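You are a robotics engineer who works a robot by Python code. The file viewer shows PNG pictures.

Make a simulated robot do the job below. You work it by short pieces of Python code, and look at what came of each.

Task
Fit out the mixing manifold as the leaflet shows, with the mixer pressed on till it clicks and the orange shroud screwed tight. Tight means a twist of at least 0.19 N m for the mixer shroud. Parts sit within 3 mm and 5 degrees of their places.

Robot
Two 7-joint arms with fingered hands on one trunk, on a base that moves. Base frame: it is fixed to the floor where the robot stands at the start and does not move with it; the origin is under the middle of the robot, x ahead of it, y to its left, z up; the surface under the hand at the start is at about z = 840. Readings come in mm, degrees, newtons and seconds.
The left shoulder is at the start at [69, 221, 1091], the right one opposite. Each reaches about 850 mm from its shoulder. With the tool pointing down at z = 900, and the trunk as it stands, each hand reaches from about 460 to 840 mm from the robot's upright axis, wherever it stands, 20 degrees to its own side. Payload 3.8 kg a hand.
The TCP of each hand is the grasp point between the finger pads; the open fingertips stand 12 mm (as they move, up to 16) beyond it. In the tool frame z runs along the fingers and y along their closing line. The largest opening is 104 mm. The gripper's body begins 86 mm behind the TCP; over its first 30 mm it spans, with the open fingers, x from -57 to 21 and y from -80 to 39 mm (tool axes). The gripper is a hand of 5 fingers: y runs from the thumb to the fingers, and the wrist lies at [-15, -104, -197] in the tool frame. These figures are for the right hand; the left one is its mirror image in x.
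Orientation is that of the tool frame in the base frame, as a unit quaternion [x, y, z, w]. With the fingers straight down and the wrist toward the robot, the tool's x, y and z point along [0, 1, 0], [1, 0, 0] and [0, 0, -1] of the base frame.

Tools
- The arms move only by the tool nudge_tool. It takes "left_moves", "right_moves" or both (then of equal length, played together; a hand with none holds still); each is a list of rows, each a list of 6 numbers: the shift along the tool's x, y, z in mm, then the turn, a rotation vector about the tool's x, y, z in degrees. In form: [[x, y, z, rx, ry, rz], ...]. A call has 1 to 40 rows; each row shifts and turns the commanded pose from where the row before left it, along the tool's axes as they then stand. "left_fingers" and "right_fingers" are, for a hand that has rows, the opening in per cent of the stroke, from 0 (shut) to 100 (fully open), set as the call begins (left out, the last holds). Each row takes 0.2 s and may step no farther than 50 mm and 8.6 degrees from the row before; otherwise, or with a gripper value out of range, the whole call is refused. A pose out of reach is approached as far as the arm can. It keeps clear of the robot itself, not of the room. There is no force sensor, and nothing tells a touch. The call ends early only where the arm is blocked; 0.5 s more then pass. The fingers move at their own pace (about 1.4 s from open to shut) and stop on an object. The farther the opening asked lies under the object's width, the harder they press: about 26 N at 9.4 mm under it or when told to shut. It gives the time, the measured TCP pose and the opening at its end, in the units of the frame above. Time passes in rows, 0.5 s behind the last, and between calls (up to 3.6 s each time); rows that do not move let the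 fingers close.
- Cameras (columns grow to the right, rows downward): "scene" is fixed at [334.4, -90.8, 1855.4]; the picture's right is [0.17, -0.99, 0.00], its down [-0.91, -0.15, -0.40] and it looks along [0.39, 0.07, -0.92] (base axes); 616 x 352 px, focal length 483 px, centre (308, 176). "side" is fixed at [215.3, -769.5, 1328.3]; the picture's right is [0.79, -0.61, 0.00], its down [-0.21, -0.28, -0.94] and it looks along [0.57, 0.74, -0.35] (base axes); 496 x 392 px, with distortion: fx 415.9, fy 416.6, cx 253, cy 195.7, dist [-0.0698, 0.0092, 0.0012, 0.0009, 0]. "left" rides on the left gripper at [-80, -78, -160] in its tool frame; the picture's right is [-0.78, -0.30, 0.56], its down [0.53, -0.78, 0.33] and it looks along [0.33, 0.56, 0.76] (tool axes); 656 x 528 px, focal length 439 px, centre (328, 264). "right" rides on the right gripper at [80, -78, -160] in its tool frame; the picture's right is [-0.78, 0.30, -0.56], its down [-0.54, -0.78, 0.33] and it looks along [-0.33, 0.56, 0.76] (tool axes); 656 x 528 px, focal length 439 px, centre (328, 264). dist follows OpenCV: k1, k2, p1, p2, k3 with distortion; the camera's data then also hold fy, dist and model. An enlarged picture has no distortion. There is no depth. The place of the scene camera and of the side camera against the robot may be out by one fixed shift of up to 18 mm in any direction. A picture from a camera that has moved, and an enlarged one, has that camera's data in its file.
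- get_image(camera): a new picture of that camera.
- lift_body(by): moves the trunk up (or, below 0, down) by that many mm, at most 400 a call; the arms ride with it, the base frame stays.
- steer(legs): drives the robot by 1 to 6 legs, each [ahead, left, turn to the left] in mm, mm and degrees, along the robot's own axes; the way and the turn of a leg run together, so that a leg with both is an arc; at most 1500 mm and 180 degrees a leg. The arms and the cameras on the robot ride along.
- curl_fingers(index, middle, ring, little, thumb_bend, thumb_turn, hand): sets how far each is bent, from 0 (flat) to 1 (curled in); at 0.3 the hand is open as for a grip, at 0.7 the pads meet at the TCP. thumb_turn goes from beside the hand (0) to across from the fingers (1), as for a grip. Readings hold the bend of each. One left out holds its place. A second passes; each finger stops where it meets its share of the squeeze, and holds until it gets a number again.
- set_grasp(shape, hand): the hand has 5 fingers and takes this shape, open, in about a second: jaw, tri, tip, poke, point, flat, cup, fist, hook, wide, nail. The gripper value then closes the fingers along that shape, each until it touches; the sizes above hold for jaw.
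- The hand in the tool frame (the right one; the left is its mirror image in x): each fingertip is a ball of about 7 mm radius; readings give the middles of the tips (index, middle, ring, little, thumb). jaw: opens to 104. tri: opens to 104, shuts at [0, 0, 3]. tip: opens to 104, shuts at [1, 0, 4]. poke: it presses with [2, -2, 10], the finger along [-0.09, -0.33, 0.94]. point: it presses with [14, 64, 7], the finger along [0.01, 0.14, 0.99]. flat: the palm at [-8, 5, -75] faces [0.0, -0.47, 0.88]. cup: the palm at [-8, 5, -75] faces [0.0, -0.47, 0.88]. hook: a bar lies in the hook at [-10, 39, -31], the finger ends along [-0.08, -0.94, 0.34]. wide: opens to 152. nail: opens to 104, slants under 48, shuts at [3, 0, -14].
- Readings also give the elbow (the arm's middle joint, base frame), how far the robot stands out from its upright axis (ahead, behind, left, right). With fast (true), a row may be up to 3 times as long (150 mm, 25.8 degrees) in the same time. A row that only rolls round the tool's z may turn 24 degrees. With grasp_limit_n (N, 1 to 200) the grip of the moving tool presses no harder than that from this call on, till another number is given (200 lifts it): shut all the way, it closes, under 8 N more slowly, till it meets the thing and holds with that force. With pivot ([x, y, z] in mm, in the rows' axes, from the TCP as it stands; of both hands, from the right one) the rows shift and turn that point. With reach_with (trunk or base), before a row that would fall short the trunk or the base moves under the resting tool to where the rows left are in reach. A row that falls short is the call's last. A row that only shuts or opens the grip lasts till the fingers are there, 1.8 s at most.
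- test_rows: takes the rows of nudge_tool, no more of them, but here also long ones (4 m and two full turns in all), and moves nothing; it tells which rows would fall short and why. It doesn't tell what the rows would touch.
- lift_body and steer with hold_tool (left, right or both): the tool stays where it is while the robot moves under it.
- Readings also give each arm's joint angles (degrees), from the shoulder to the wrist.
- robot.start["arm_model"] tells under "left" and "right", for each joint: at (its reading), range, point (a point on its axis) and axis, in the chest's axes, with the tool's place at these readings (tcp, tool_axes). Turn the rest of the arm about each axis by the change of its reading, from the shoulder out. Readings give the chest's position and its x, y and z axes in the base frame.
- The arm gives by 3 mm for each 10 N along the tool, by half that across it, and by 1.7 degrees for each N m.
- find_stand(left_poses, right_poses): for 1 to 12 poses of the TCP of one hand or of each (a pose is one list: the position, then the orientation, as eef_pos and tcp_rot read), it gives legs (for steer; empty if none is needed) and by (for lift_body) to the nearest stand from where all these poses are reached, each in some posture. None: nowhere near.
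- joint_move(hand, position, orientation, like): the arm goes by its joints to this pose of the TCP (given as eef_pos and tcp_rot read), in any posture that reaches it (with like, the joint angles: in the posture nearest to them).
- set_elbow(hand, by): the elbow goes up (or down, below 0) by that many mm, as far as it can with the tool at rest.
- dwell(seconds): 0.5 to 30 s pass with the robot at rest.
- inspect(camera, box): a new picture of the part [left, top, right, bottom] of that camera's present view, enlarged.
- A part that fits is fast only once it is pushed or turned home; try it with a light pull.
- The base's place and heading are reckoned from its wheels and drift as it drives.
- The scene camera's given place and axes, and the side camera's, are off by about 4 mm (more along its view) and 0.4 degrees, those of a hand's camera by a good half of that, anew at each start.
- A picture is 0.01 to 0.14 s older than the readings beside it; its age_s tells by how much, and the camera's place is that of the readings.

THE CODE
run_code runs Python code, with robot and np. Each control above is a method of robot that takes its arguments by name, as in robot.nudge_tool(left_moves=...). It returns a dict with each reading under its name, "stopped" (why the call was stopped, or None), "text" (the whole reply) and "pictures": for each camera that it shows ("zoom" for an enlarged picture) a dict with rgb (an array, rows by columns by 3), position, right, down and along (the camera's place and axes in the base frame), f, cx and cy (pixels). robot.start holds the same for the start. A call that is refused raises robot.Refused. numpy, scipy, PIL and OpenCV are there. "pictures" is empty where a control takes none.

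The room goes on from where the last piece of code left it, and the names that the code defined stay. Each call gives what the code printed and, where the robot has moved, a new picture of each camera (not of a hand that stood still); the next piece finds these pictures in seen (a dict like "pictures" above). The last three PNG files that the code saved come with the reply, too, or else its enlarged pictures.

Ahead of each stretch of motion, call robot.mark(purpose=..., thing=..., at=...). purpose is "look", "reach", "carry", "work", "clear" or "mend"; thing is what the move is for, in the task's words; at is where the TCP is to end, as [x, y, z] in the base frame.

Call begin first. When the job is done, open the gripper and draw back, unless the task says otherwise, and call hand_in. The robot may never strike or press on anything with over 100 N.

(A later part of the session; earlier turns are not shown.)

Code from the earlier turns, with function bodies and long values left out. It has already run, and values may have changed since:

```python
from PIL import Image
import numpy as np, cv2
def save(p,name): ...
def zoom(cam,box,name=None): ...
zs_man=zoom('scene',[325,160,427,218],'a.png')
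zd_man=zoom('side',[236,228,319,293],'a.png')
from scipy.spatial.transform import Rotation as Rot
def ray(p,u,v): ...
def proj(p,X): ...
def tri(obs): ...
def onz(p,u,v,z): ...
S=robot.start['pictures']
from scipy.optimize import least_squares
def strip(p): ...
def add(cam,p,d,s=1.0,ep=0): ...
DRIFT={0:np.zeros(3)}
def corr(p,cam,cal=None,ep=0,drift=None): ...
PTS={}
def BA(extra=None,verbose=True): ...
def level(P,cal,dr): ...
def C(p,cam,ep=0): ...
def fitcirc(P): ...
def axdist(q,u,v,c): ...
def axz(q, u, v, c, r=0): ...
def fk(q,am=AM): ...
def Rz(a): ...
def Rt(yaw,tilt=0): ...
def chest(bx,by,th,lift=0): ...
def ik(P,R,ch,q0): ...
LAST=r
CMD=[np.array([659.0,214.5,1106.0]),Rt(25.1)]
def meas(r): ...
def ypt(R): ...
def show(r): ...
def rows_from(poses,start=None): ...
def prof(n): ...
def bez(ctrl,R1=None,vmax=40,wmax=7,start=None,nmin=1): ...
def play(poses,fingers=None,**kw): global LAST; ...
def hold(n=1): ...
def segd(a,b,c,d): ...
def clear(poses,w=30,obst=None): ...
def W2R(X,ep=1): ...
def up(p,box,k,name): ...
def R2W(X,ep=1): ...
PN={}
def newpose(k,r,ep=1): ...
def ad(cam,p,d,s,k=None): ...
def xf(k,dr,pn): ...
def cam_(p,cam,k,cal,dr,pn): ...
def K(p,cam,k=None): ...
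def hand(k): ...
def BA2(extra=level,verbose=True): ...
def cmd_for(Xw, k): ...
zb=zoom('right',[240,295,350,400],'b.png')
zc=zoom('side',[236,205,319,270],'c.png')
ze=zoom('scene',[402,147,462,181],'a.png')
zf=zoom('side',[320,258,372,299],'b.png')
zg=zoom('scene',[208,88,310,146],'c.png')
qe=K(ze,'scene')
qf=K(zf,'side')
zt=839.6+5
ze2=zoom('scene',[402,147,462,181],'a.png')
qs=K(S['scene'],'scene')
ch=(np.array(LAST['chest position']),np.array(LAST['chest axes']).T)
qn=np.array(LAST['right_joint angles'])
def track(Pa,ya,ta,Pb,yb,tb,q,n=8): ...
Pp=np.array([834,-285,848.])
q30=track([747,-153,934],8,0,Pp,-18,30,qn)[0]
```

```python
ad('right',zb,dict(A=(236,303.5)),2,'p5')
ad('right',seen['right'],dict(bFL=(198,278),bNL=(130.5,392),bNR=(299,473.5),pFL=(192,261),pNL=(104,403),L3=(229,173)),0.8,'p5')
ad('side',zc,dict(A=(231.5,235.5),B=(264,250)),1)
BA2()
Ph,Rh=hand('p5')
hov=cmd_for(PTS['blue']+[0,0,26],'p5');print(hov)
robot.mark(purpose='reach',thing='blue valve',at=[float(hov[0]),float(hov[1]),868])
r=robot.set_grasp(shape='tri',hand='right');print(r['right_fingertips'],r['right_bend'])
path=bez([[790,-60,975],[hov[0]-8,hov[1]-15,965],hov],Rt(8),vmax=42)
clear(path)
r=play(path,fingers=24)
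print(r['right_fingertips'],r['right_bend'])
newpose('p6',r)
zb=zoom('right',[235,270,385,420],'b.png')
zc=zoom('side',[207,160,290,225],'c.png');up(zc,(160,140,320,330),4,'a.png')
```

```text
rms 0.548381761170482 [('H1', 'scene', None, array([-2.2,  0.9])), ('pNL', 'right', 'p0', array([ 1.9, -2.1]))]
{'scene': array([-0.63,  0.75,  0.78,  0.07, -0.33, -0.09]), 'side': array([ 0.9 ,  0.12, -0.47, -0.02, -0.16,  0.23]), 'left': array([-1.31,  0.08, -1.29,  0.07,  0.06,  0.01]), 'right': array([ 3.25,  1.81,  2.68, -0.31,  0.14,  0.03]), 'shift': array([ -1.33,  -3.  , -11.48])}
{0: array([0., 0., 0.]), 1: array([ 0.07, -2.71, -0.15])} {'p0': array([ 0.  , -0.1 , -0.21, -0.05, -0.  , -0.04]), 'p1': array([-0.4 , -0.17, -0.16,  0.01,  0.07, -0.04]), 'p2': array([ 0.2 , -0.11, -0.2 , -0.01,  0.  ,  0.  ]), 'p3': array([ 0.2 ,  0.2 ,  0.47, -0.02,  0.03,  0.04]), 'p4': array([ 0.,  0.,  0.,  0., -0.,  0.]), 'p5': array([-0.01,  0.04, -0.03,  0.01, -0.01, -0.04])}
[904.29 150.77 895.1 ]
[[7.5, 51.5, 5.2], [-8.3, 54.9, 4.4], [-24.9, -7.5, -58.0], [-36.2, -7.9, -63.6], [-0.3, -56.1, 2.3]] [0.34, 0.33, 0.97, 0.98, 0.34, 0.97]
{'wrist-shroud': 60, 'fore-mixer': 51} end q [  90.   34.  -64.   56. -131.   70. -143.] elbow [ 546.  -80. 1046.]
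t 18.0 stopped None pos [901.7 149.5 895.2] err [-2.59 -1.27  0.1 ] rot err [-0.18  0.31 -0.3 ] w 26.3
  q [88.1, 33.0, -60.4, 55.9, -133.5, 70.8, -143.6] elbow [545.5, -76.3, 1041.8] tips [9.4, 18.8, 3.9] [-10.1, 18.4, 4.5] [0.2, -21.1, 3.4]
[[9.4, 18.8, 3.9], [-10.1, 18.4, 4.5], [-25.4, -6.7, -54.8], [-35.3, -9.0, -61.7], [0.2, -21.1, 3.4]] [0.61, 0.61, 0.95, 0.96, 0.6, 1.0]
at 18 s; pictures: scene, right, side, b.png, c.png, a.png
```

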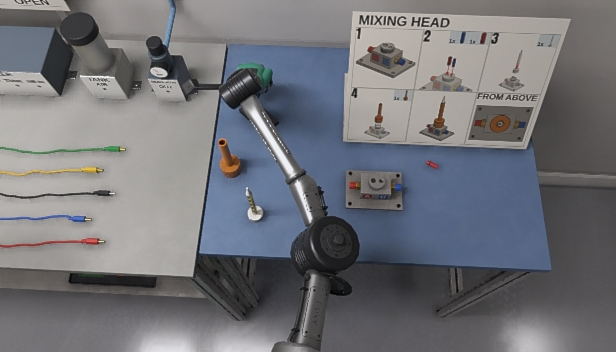

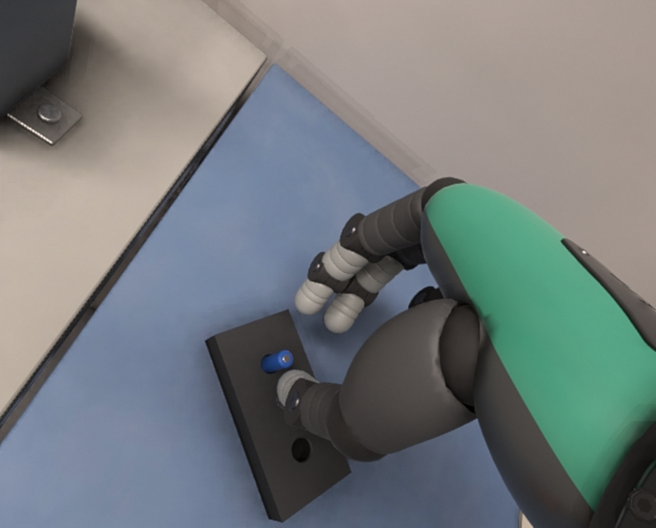

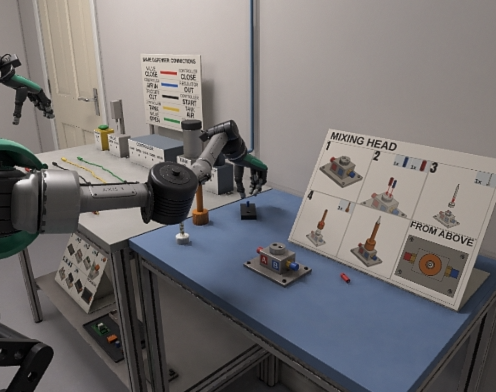

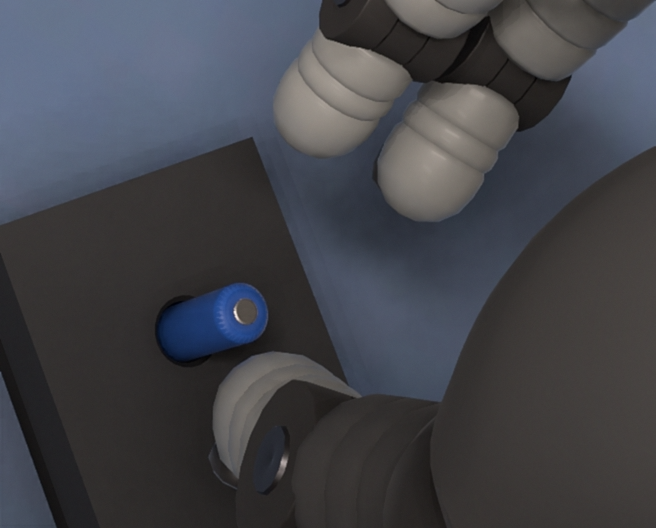

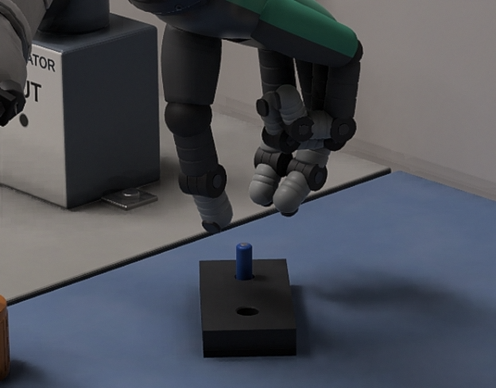

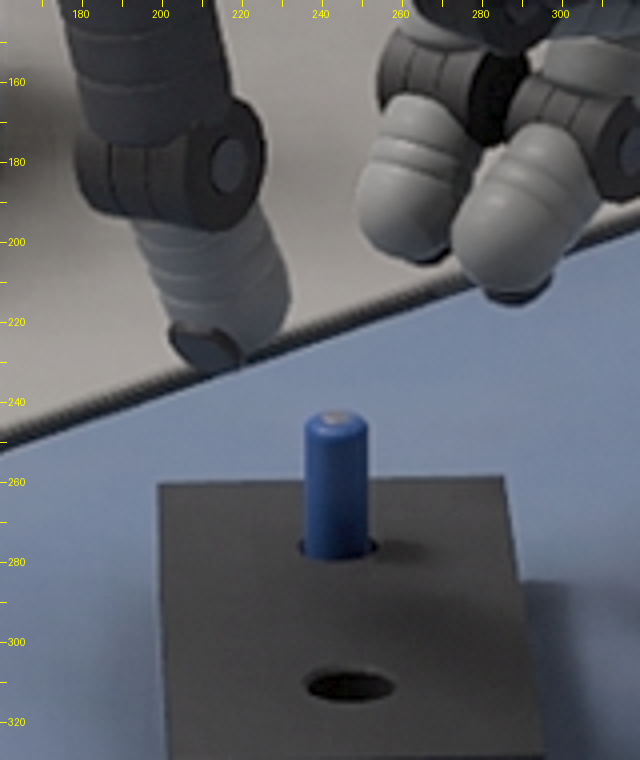

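```python
ad('right',zb,dict(blue=(245.5,311.5),H3=(252,138)),2,'p6')
ad('right',zb,{(9.4,18.8,3.9):(326,104),(-10.1,18.4,4.5):(429,169)},5,'p6')
ad('right',seen['right'],dict(H4=(215,335.5),H4b=(205.5,341),H1=(283,521.5),H2=(351,472)),1.0,'p6')
ad('side',zc,{(9.4,18.8,3.9):(263.5,190),(-10.1,18.4,4.5):(287,199),(0.2,-21.1,3.4):(216.5,213)},2,'p6')
BA2()
Ph,Rh=hand('p6');pb=Rh.T@(PTS['blue']-Ph);print(pb)
d=pb-np.array([-2.5,1.5,-3.5])
tgt=CMD[0]+CMD[1]@d
r=robot.set_grasp(shape='jaw',hand='right')
r=play(bez([tgt+[0,0,14],tgt],vmax=9,nmin=6),fingers=20)
print(r['right_fingertips'],r['right_bend'])
newpose('p7',r)
zb=zoom('right',[265,290,375,400],'b.png')
zc=zoom('side',[207,165,290,230],'c.png');up(zc,(160,140,330,310),4,'a.png')
```

```text
rms 0.6299333257948307 [('H1', 'scene', None, array([-2.2,  0.9])), ('pNL', 'right', 'p0', array([ 1.9, -2.1])), ((-10.1, 18.4, 4.5), 'right', 'p6', array([0.3, 3.2])), ((9.4, 18.8, 3.9), 'side', 'p6', array([-2.3, -0.1]))]
{'scene': array([-0.59,  0.74,  0.89,  0.05, -0.32, -0.08]), 'side': array([ 0.82,  0.09, -0.45, -0.02, -0.16,  0.24]), 'left': array([-1.07,  0.41, -1.42,  0.07,  0.08,  0.02]), 'right': array([ 2.95,  2.17,  2.12, -0.35,  0.14,  0.04]), 'shift': array([ -1.68,  -2.62, -11.62])}
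{0: array([0., 0., 0.]), 1: array([ 0.13, -2.18, -0.19])} {'p0': array([ 0.07, -0.11, -0.21, -0.06, -0.01, -0.04]), 'p1': array([-0.41, -0.12, -0.18,  0.02,  0.07, -0.02]), 'p2': array([-0.04, -0.24, -0.15, -0.03, -0.  ,  0.01]), 'p3': array([-0.08,  0.07,  0.57, -0.02,  0.03,  0.04]), 'p4': array([-0., -0.,  0.,  0.,  0.,  0.]), 'p5': array([ 0.07,  0.  , -0.02,  0.  , -0.01, -0.02]), 'p6': array([ 0.47,  0.25, -0.08,  0.02,  0.01, -0.04])}
[-0.47 -1.48 24.97]
t 20.6 stopped None pos [899.4 150.9 866.9] err [-1.65 -1.46  0.27] rot err [-0.1   0.24 -0.3 ] w 22.1
  q [85.4, 33.7, -61.3, 57.1, -134.3, 68.3, -141.7] elbow [542.1, -79.3, 1027.3] tips [5.6, 15.7, 4.1] [-10.4, 16.7, 3.9] [0.4, -18.3, 1.9]
[[5.6, 15.7, 4.1], [-10.4, 16.7, 3.9], [-26.8, 18.7, 0.8], [-42.6, 19.5, -12.4], [0.4, -18.3, 1.9]] [0.63, 0.63, 0.61, 0.62, 0.61, 1.0]
at 21 s; pictures: scene, right, side, b.png, c.png, a.png
```

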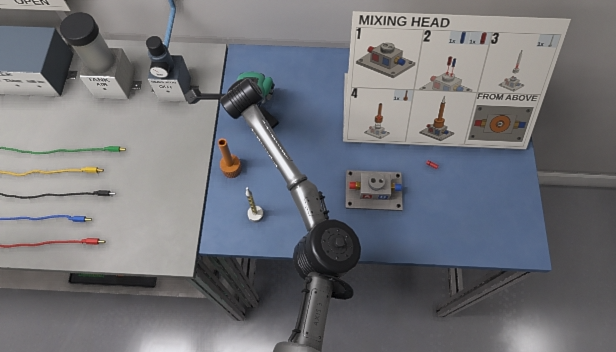

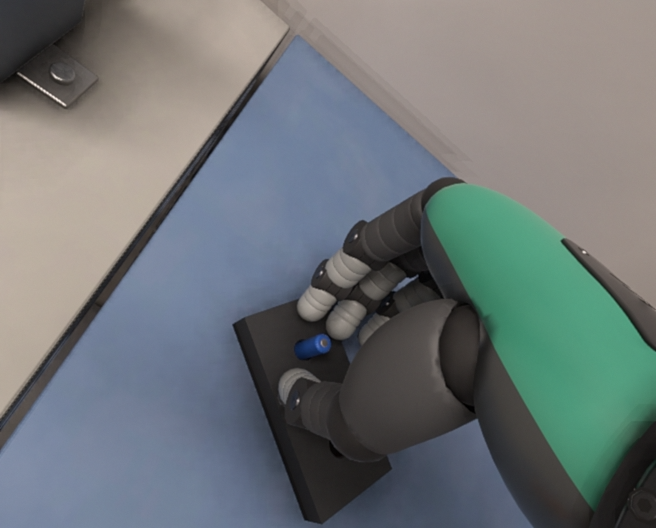

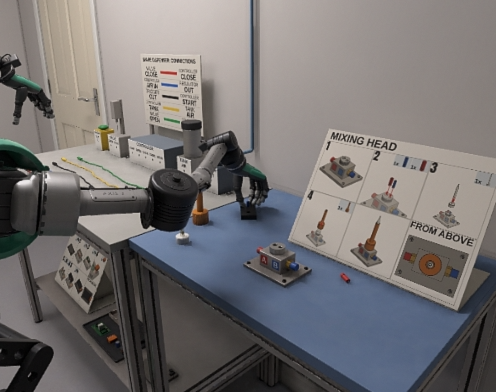

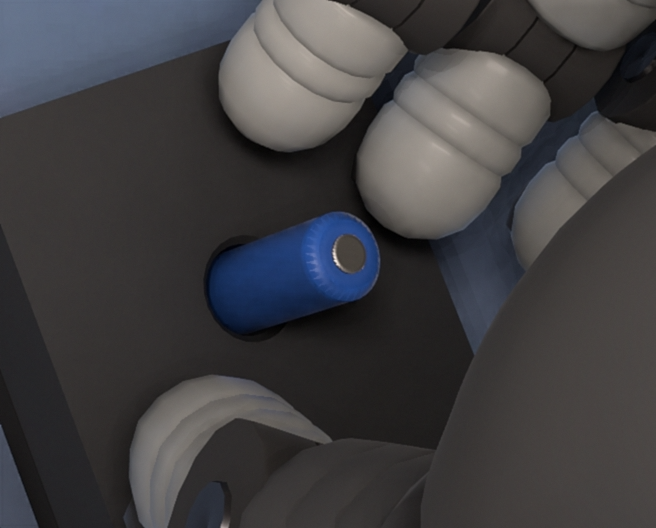

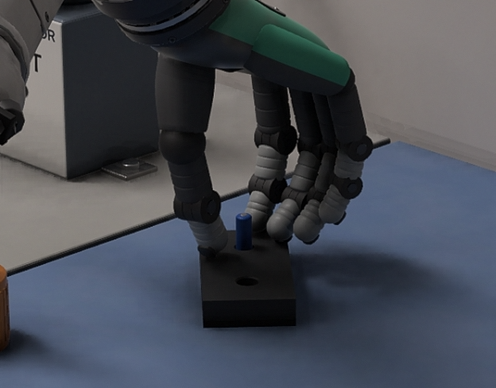

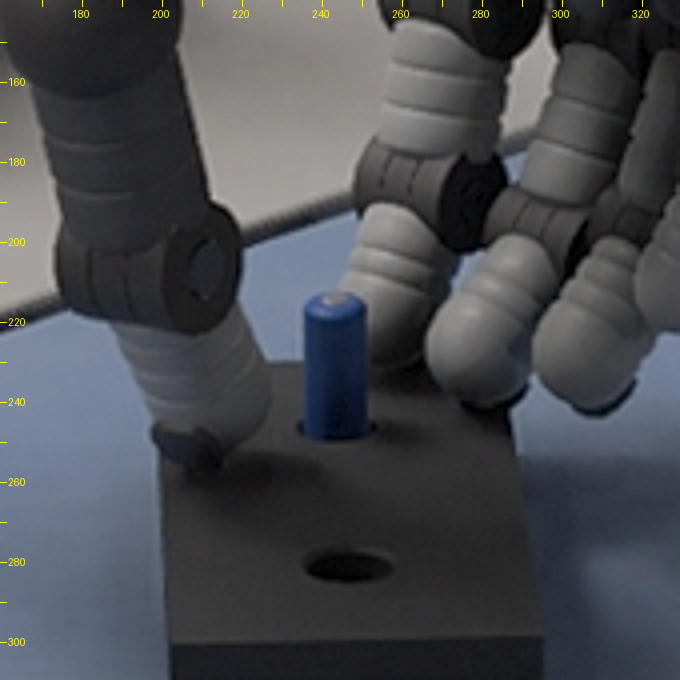

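```python
ad('right',zb,dict(blue=(349,253)),2,'p7')
ad('right',zb,{(5.6,15.7,4.1):(288,83),(-10.4,16.7,3.9):(427,169)},6,'p7')
ad('right',seen['right'],dict(H4=(244,317),H4b=(233,324),H1=(323,523),H2=(392,467)),1.0,'p7')
ad('side',zc,{(-10.4,16.7,3.9):(281,226),(0.4,-18.3,1.9):(212,237)},2,'p7')
BA2(verbose=False)
def T(X,k):
    Ph,Rh=hand(k);return Rh.T@(np.array(X)-Ph)
qb=K(zb,'right','p7');Ph,Rh=hand('p7')
print('pin',T(PTS['blue'],'p7'))
for uv in [(288,83),(427,169)]: print(T(onz(qb,*uv,Ph[2]-4),'p7'))
print(T(tri([(qb,427,169),(K(zc,'side'),281,226)])[0],'p7'))
```

```text
pin [-1.87  0.52 -4.03]
[ 6.05 16.32  3.93]
[-11.09  16.54   3.94]
[-11.36  16.91   4.12]
at 21 s; pictures: none, as the robot has not moved
```

```python
r=play(hold(1),fingers=0,grasp_limit_n=5)
print(r['right_fingertips'],r['right_bend'])
newpose('p8',r)
zb=zoom('right',[265,290,375,400],'b.png')
zc=zoom('side',[207,165,290,230],'c.png');up(zc,(160,140,330,310),4,'a.png')
```

```text
t 22.2 stopped None pos [899.2 151.2 867.2] err [-1.85 -1.16  0.57] rot err [-0.1   0.24 -0.3 ] w 0.3
  q [85.4, 33.7, -61.3, 57.1, -134.3, 68.3, -141.7] elbow [542.1, -79.3, 1027.3] tips [5.6, 3.3, 4.2] [-10.7, 6.3, 3.6] [0.5, -7.9, 2.9]
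[[5.6, 3.3, 4.2], [-10.7, 6.3, 3.6], [-27.9, -0.5, 0.3], [-42.6, 1.4, -11.7], [0.5, -7.9, 2.9]] [0.7, 0.7, 0.72, 0.72, 0.7, 1.0]
at 22 s; pictures: scene, right, side, b.png, c.png, a.png
```

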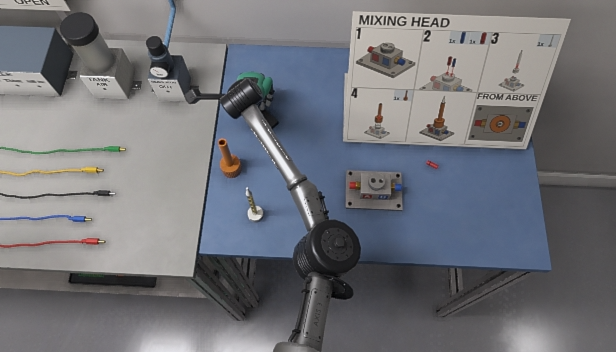

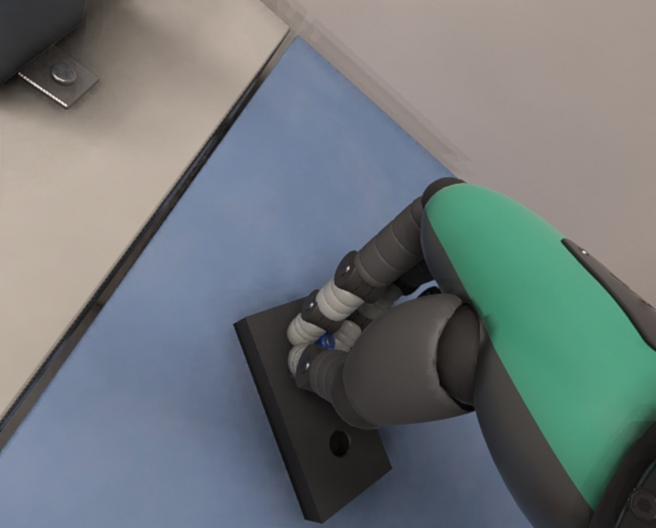

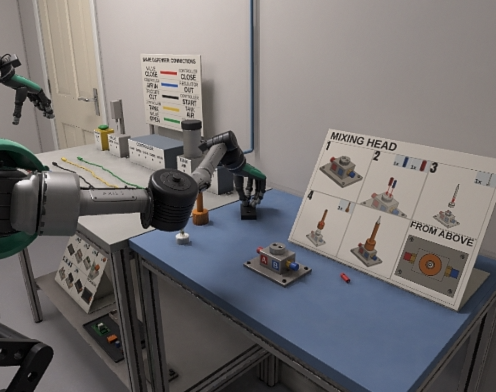

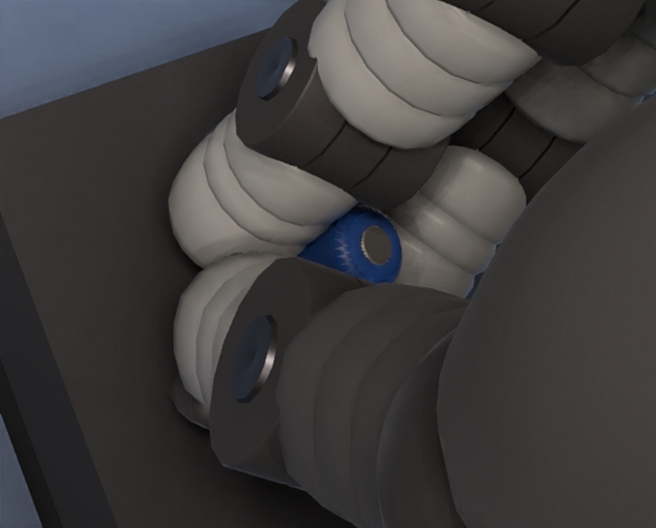

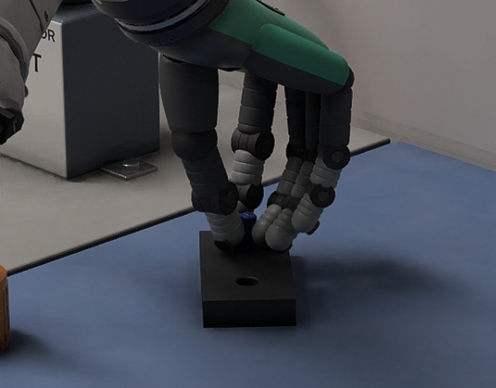

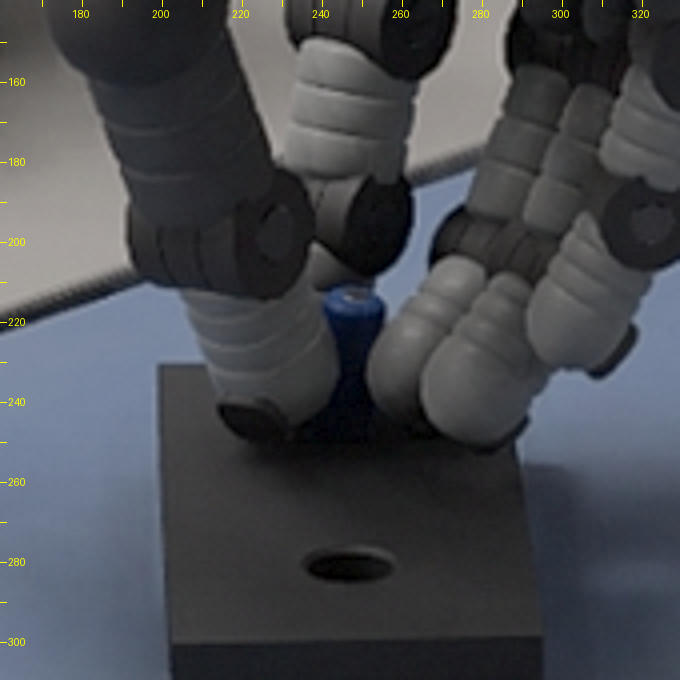

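```python
robot.mark(purpose='carry',thing='blue valve',at=[752,-168,905])
P0=CMD[0].copy()
r=play([(P0+[0,0,z],CMD[1]) for z in (3,8,14,20,24)])
print(r['right_fingertips'],r['right_bend'])
newpose('p9',r)
zb=zoom('right',[265,290,375,400],'b.png')
zc=zoom('side',[207,165,290,230],'c.png');up(zc,(170,110,320,270),4,'a.png')
```

```text
t 23.5 stopped None pos [900.2 150.7 891.2] err [-0.85 -1.66  0.57] rot err [-0.18  0.31 -0.3 ] w 0.3
  q [87.6, 33.8, -61.0, 57.5, -133.4, 70.7, -142.5] elbow [543.0, -82.5, 1039.9] tips [5.6, 3.3, 4.2] [-11.5, 5.9, 4.1] [0.5, -7.9, 2.9]
[[5.6, 3.3, 4.2], [-11.5, 5.9, 4.1], [-27.9, -0.5, 0.3], [-42.6, 1.4, -11.7], [0.5, -7.9, 2.9]] [0.7, 0.7, 0.72, 0.72, 0.7, 1.0]
at 23 s; pictures: scene, right, side, b.png, c.png, a.png
```

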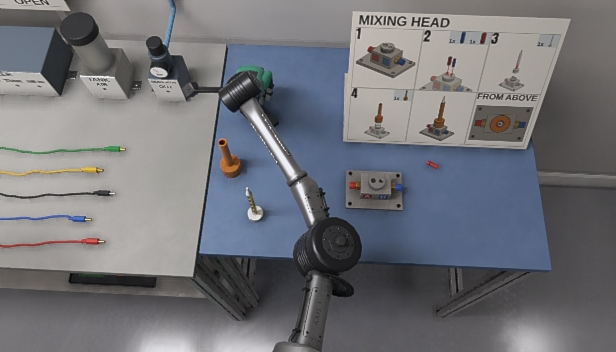

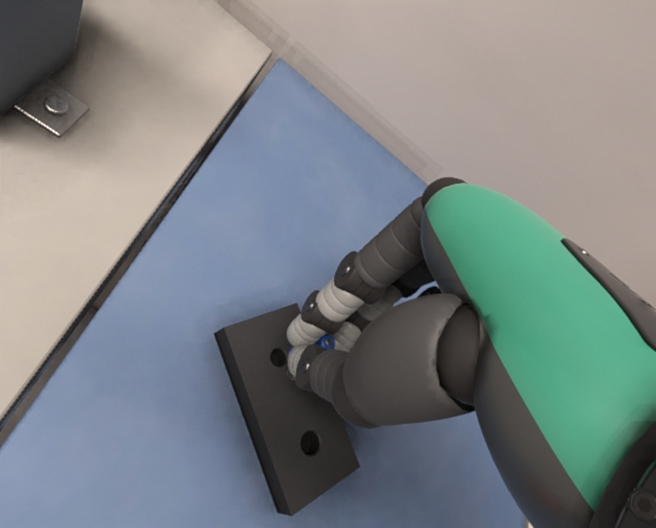

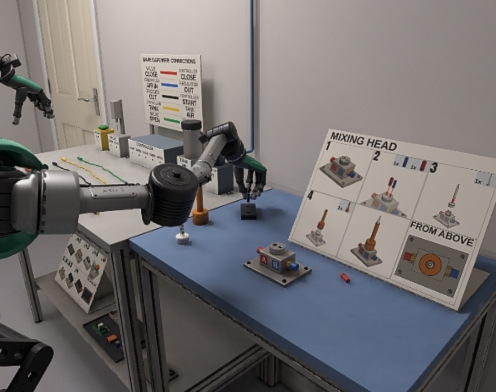

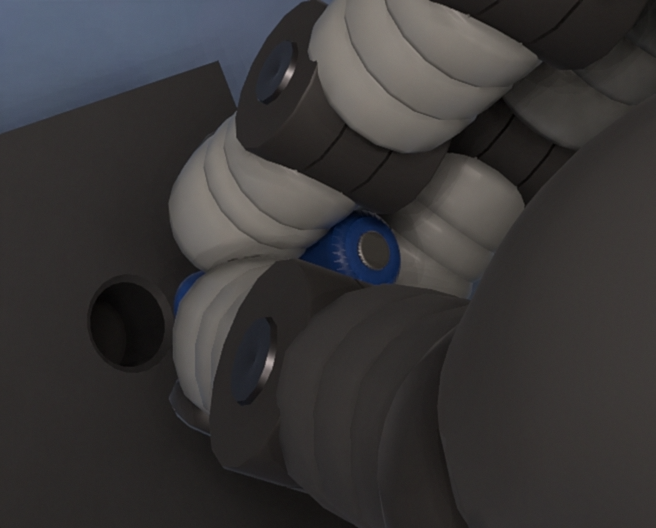

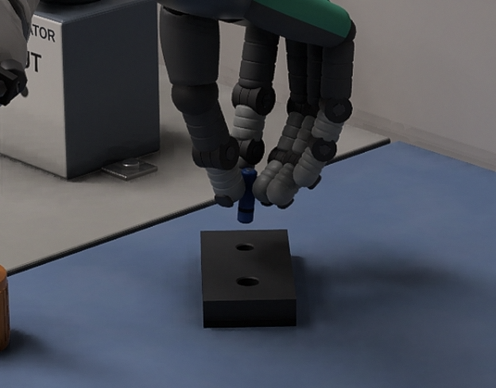

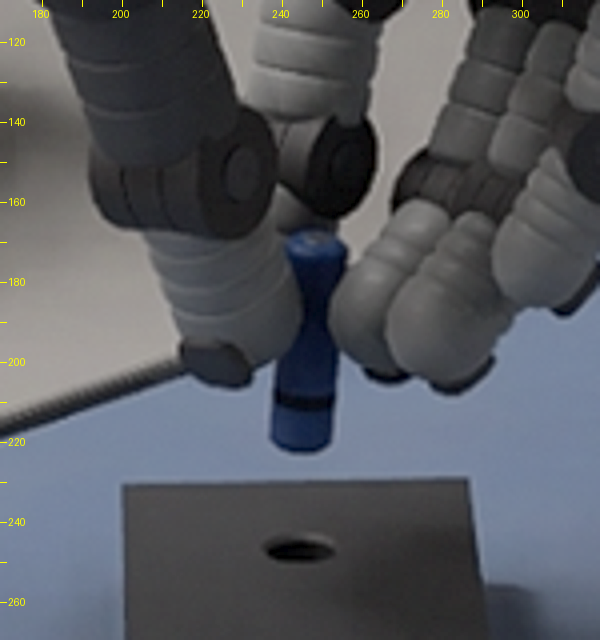

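```python
ad('right',zb,dict(hB=(131,322),H3=(219,61)),2.5,'p9');ad('side',zc,dict(hB=(244.5,247),H3=(286.5,229.5),H4=(200.5,231)),1)
ad('right',seen['right'],dict(H4=(225,327),H4b=(214.5,333),H1=(290,515),H2=(359.5,466)),1.0,'p9')
ad('scene',zg,dict(hR=(343,200)),1);ad('side',zc,dict(hR=(247,281)),1)
BA2(verbose=False)
def linedist(o,d,X,a):
    n=np.cross(d,a);return abs((X-o)@n)/np.linalg.norm(n)
def fitpin(top,bot,sil,rim,rad,L,X0,a0=(0,0,-1),rr=None):
    # top/bot: (cam,u,v,sigma_px) of the end centres; sil: (cam,u,v) on the side outline; rim: on the bottom end's outline
    a0=np.array(a0,float);e1=np.cross(a0,[1,0.1,0]);e1/=np.linalg.norm(e1);e2=np.cross(a0,e1);rr=rr or rad-0.3
    def un(x):
        a=a0+x[3]*e1+x[4]*e2;return x[:3],a/np.linalg.norm(a)
    def f(x):
        X,a=un(x);r=[]
        for q,u,v,s in top: r+=list((proj(q,X)-[u,v])/s)
        for q,u,v,s in bot: r+=list((proj(q,X+L*a)-[u,v])/s)
        for q,u,v in sil: r.append((linedist(*ray(q,u,v),X,a)-rad)/0.2)
        for q,u,v in rim:
            o,d=ray(q,u,v);c=X+(L-0.5)*a;t=((c-o)@a)/(d@a);r.append((np.linalg.norm(o+t*d-c)-rr)/0.25)
        return r
    s=least_squares(f,np.r_[X0,0,0]);X,a=un(s.x);print('res',np.round(s.fun,1));return X,a
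qb=K(zb,'right','p9');qc=K(zc,'side');Ph,Rh=hand('p9')
X,a=fitpin([(qb,373,250,2),(qc,248.5,169,.7)],[(qc,245,218.5,1.0)],[(qc,237.3,215),(qc,253,214),(qc,256,175),(qc,241,173)],[(qb,174,305),(qb,181,284),(qb,197,272)],4,26.3,Ph+[0,0,4])
print('top',T(X,'p9'),'axis(tool)',Rh.T@a,'bottom',T(X+26.3*a,'p9'),'world axis',a)
```

```text
res [-2.3 -0.4  0.8  3.9 -0.5 -2.5 -2.4  0.9 -1.9 -0.9  7.4 -1.3 -5.5]
top [-5.72  0.4  -2.82] axis(tool) [0.22 0.09 0.97] bottom [ 0.14  2.78 22.71] world axis [ 0.05  0.23 -0.97]
at 23 s; pictures: none, as the robot has not moved
```

```python
from PIL import ImageDraw
def circ(c,a,r,n=48):
    a=np.array(a,float);e1=np.cross(a,[1,0.1,0]);e1/=np.linalg.norm(e1);e2=np.cross(a,e1);t=np.linspace(0,2*np.pi,n)
    return c+r*(np.cos(t)[:,None]*e1+np.sin(t)[:,None]*e2)
def ov(p,q,curves,box,k,name,gam=0.6):
    up(p,box,k,name);im=Image.open(name).convert('RGB')
    if gam!=0.7: im=Image.fromarray((255*(np.asarray(im)/255.)**(gam/0.7)).astype(np.uint8))
    d=ImageDraw.Draw(im)
    for c,col in curves:
        for x,y in (proj(q,c)+0.5-box[:2])*k: d.ellipse([x-.7,y-.7,x+.7,y+.7],fill=col)
    im.save(name)
cv=[(circ(X+0.3*a,a,4),(255,0,0)),(circ(X+26.3*a,a,4),(0,255,0)),(circ(X,a,1.5),(255,255,0))]
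ov(zb,qb,cv,(140,190,420,360),3,'a.png');ov(zc,qc,cv,(215,155,285,235),9,'b.png')
print(T(PTS['hB'],'p9'),PTS['hB'],PTS['blue'],PN['p9'])
print(proj(qc,PTS['blue']),proj(qc,PTS['hB']),proj(qb,PTS['hB']))
```

```text
[-3.2  -0.65 37.38] [900.36 143.84 853.34] [900.35 143.96 870.56] [ 0.5   1.38 -0.49 -0.01  0.03  0.12]
[244.   214.69] [244.48 247.01] [131.02 321.99]
at 23 s; pictures: a.png, b.png
```

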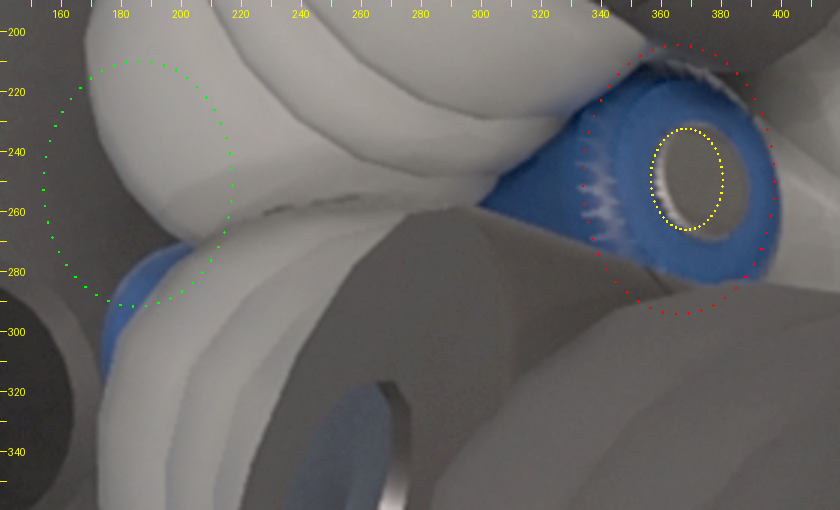

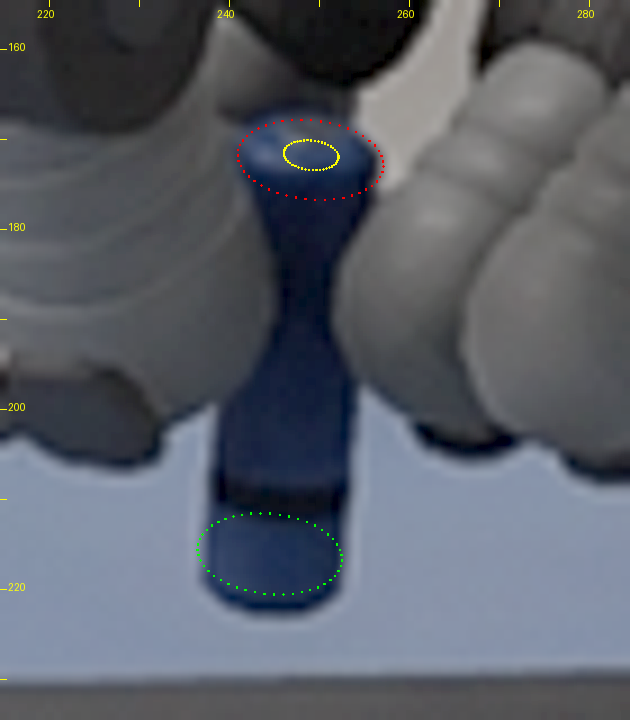

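```python
X,a=fitpin([(qb,373.5,250,2),(qc,248.5,169,.7)],[(qc,244.8,218.3,.8),(qb,203,309,4)],[(qc,237.3,213),(qc,252.8,213),(qc,256,173),(qc,241,173)],[],3.75,26.3,Ph+[0,0,4])
print('top',T(X,'p9'),'axis(tool)',Rh.T@a,'bottom',T(X+26.3*a,'p9'),'world axis',a)
cv=[(circ(X+1.3*a,a,3.75),(255,0,0)),(circ(X+25.3*a,a,3.75),(0,255,0)),(circ(X+26.3*a,a,2.9),(0,255,255)),(circ(X,a,1.6),(255,255,0))]
ov(zb,qb,cv,(140,190,420,360),3,'a.png');ov(zc,qc,cv,(215,155,285,235),9,'b.png')
```

```text
res [ 0.8 -0.4  0.3  0.9 -0.3  1.3  1.3 -0.9  0.1  0.6  0.1 -0.9]
top [-5.74  0.17 -3.97] axis(tool) [ 0.07 -0.05  1.  ] bottom [-4.01 -1.26 22.23] world axis [-0.07  0.05 -1.  ]
at 23 s; pictures: a.png, b.png
```

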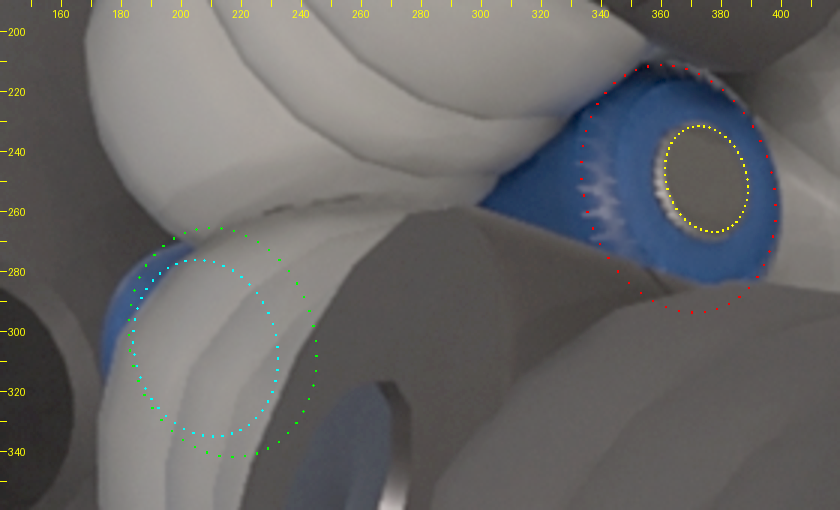

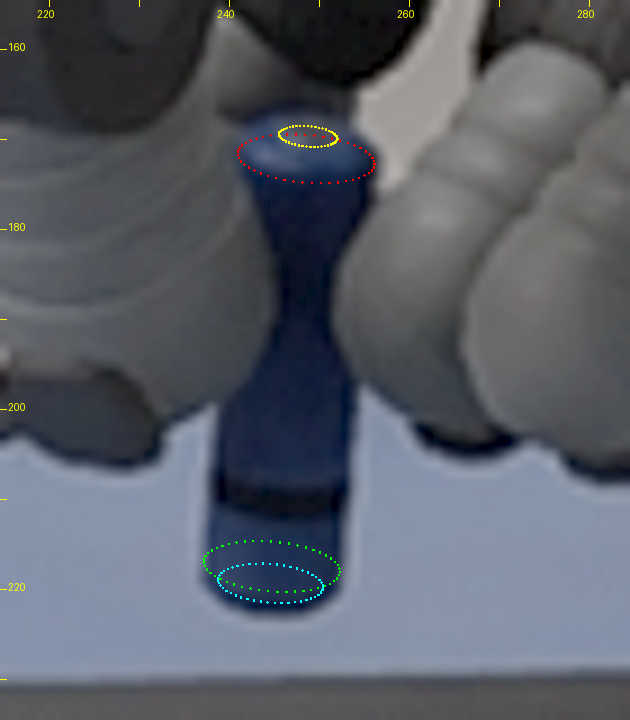

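```python
LB=27.2
X,a=fitpin([(qb,373.5,250,2),(qc,248.5,169,.7)],[(qc,244.8,219.5,.8),(qb,201,309,4)],[(qc,237.3,213),(qc,252.8,213),(qc,256,173),(qc,241,173)],[(qb,174,310),(qb,178,289),(qb,190,275)],3.75,LB,X,a,rr=3.6)
at=Rh.T@a;bt=T(X+LB*a,'p9');print(at,bt)
def align(a,b):
    v=np.cross(a,b);s=np.linalg.norm(v);return Rot.from_rotvec(v/s*np.arctan2(s,np.dot(a,b))).as_matrix() if s>1e-9 else np.eye(3)
def place(k,pt_tool,Xw,Q=np.eye(3)):
    # commanded pose that turns the hand by Q (world) and puts the tool point at Xw; CMD belongs to pose k
    Ph,Rh=hand(k);Pn=np.array(Xw)-Q@Rh@pt_tool
    return CMD[0]+Rz(-DRIFT[1][2])@(Pn-Ph),Q@CMD[1]
Q=Rz(-4)@align(a,[0,0,-1.])
hp,hR=place('p9',bt,PTS['B']+[0,0,7],Q);print(hp)
P0=CMD[0].copy()
car=bez([P0+[-10,-15,90],[hp[0]+15,hp[1]+30,985],hp],hR,vmax=32)
clear(car)
r=play(car)
print(r['right_fingertips'],r['right_bend'])
newpose('p10',r)
zb=zoom('right',[250,300,360,388],'b.png')
zc=zoom('side',[236,205,319,270],'c.png');up(zc,(190,150,340,310),4,'a.png')
```

```text
res [ 0.8 -0.4  0.3  0.9 -0.5  1.9  0.5 -0.4 -0.   0.7  0.1 -0.9  1.  -0.1 -0.4]
[ 0.06 -0.06  1.  ] [-3.97 -1.34 23.11]
[ 750.31 -163.45  927.25]
{'thenar-shroud': 67, 'wrist-shroud': 59, 'fore-mixer': 51} end q [  75.  104.  -62.  112. -110.   57. -142.] elbow [ 348. -337. 1122.]
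t 26.9 stopped None pos [ 747.3 -165.3  927.6] err [-3.01 -1.85  0.35] rot err [-0.18  0.31  0.04] w 0.3
  q [71.4, 104.7, -59.4, 112.3, -109.4, 56.1, -142.2] elbow [346.4, -336.4, 1127.8] tips [6.2, 0.6, 2.9] [-11.3, 6.3, 5.8] [-0.1, -6.5, 1.9]
[[6.2, 0.6, 2.9], [-11.3, 6.3, 5.8], [-27.9, -0.5, 0.3], [-42.6, 1.4, -11.7], [-0.1, -6.5, 1.9]] [0.71, 0.69, 0.72, 0.72, 0.7, 1.0]
at 27 s; pictures: scene, right, side, b.png, c.png, a.png
```

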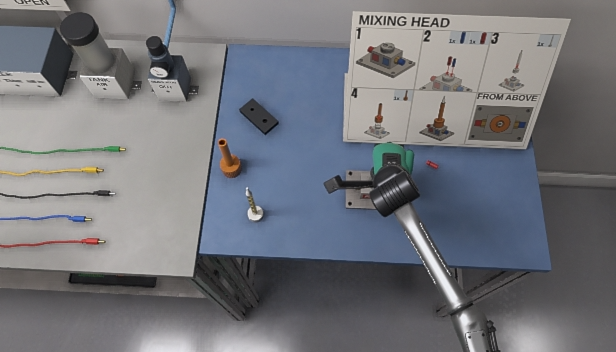

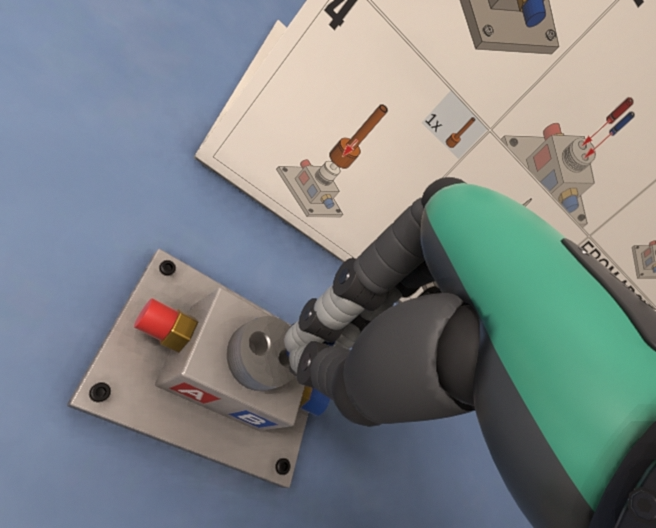

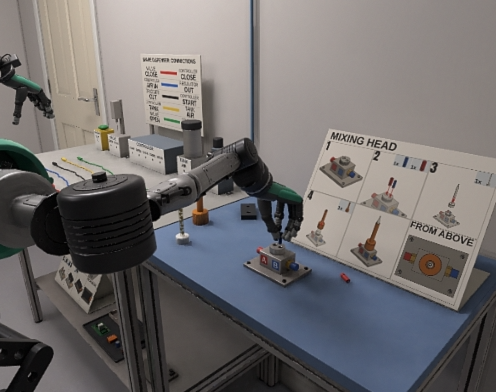

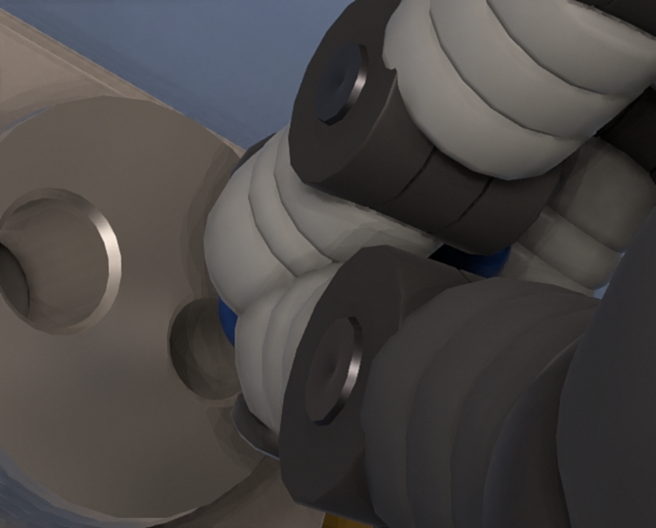

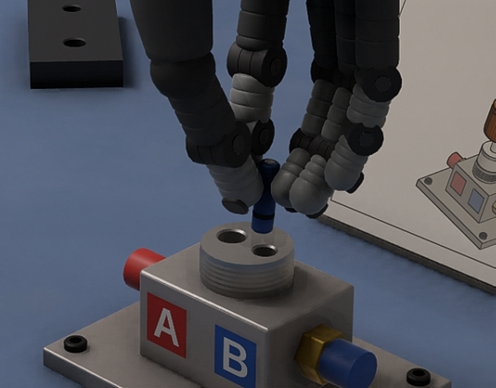

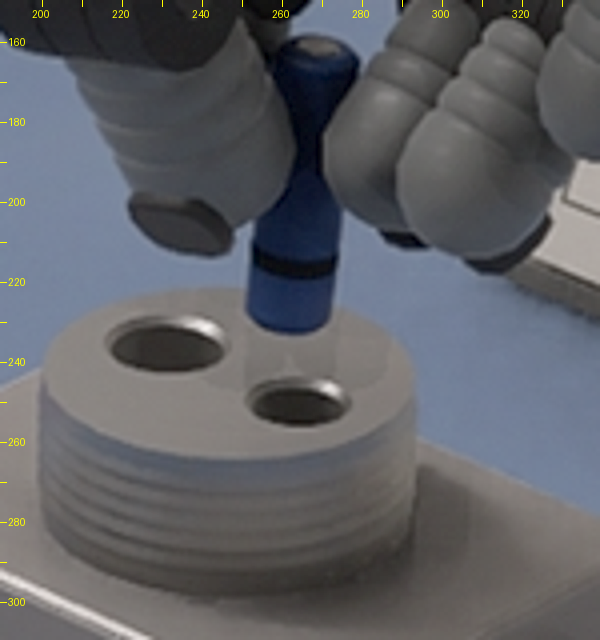

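```python
ad('right',zb,dict(A=(57,261)),2.5,'p10')
ad('right',seen['right'],dict(bFL=(167.5,267),bNL=(99.5,391.5),bNR=(283,466),pFL=(158.5,249),pNL=(69,404),L3=(195,155)),0.8,'p10')
BA2(verbose=False);print(PN['p10'])
qb=K(zb,'right','p10');qc=K(zc,'side');Ph,Rh=hand('p10')
X,a=fitpin([(qb,476,238,8),(qc,269,161.5,.7)],[(qc,261.5,227.8,.8),(qb,252,305,6)],[(qc,251.3,222),(qc,272.6,222),(qc,279.3,168),(qc,258,166)],[(qb,219,302),(qb,222,325),(qb,234,345)],3.75,LB,PTS['B']+[0,0,34],rr=3.6)
print('top',T(X,'p10'),'bottom',T(X+LB*a,'p10'),'world axis',a,'bottom-B',X+LB*a-PTS['B'])
cv=[(circ(X+1.6*a,a,3.75),(255,0,0)),(circ(X+(LB-1)*a,a,3.75),(0,255,0)),(circ(X+LB*a,a,2.9),(0,255,255)),(circ(X,a,1.6),(255,255,0)),(circ(PTS['B'],[0,0,1],4.8),(255,0,255)),(circ(PTS['A'],[0,0,1],6),(255,0,255))]
ov(zb,qb,cv,(0,170,540,420),2,'a.png');ov(zc,qc,cv,(210,150,300,265),7,'b.png')
```

```text
[-0.35  0.08 -0.28 -0.03  0.04  0.03]
res [ 1.5  0.1  0.4 -0.3  0.   0.4 -0.5  0.7  0.5  0.1  0.7  0.  -0.6 -0.   0.5]
top [-4.37  5.09 -4.56] bottom [-0.43  2.52 22.23] world axis [-0.05  0.08 -1.  ] bottom-B [0.34 2.39 7.73]
at 27 s; pictures: a.png, b.png
```

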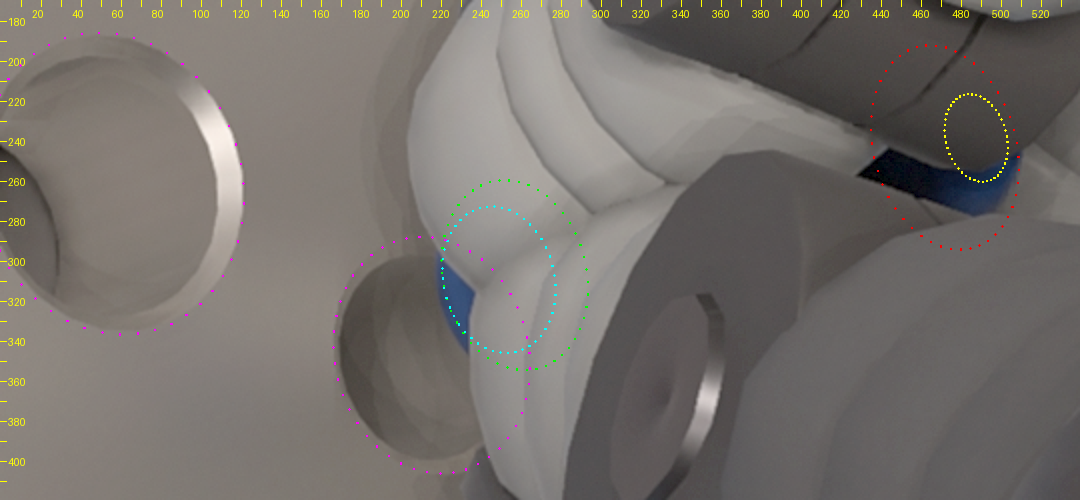

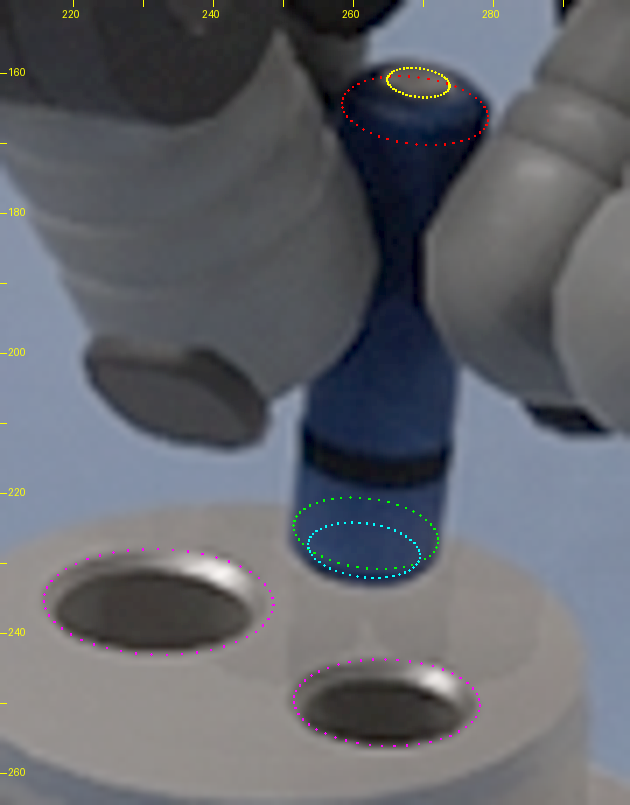

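```python
bt=T(X+LB*a,'p10')
Q=Rot.from_rotvec(0.8*Rot.from_matrix(align(a,[0,0,-1.])).as_rotvec()).as_matrix()
hp,hR=place('p10',bt,PTS['B']+[0,0,1.8],Q)
r=play(bez([hp+[0,0,3],hp],hR,vmax=4,nmin=3))
print(r['right_fingertips'],r['right_bend'])
newpose('p11',r)
zb=zoom('right',[250,300,360,388],'b.png')
zc=zoom('side',[236,205,319,270],'c.png');up(zc,(200,160,310,280),6,'a.png')
```

```text
t 28.1 stopped None pos [ 746.5 -164.7  922.5] err [-2.68 -0.19  1.47] rot err [ 0.09 -0.09  0.02] w 0.3
  q [70.3, 105.4, -60.2, 115.3, -115.9, 55.3, -138.2] elbow [342.3, -339.4, 1128.1] tips [6.2, 0.6, 2.9] [-11.3, 6.3, 5.8] [-0.1, -6.5, 1.9]
[[6.2, 0.6, 2.9], [-11.3, 6.3, 5.8], [-27.9, -0.5, 0.3], [-42.6, 1.4, -11.7], [-0.1, -6.5, 1.9]] [0.71, 0.69, 0.72, 0.72, 0.7, 1.0]
at 28 s; pictures: scene, right, side, b.png, c.png, a.png
```

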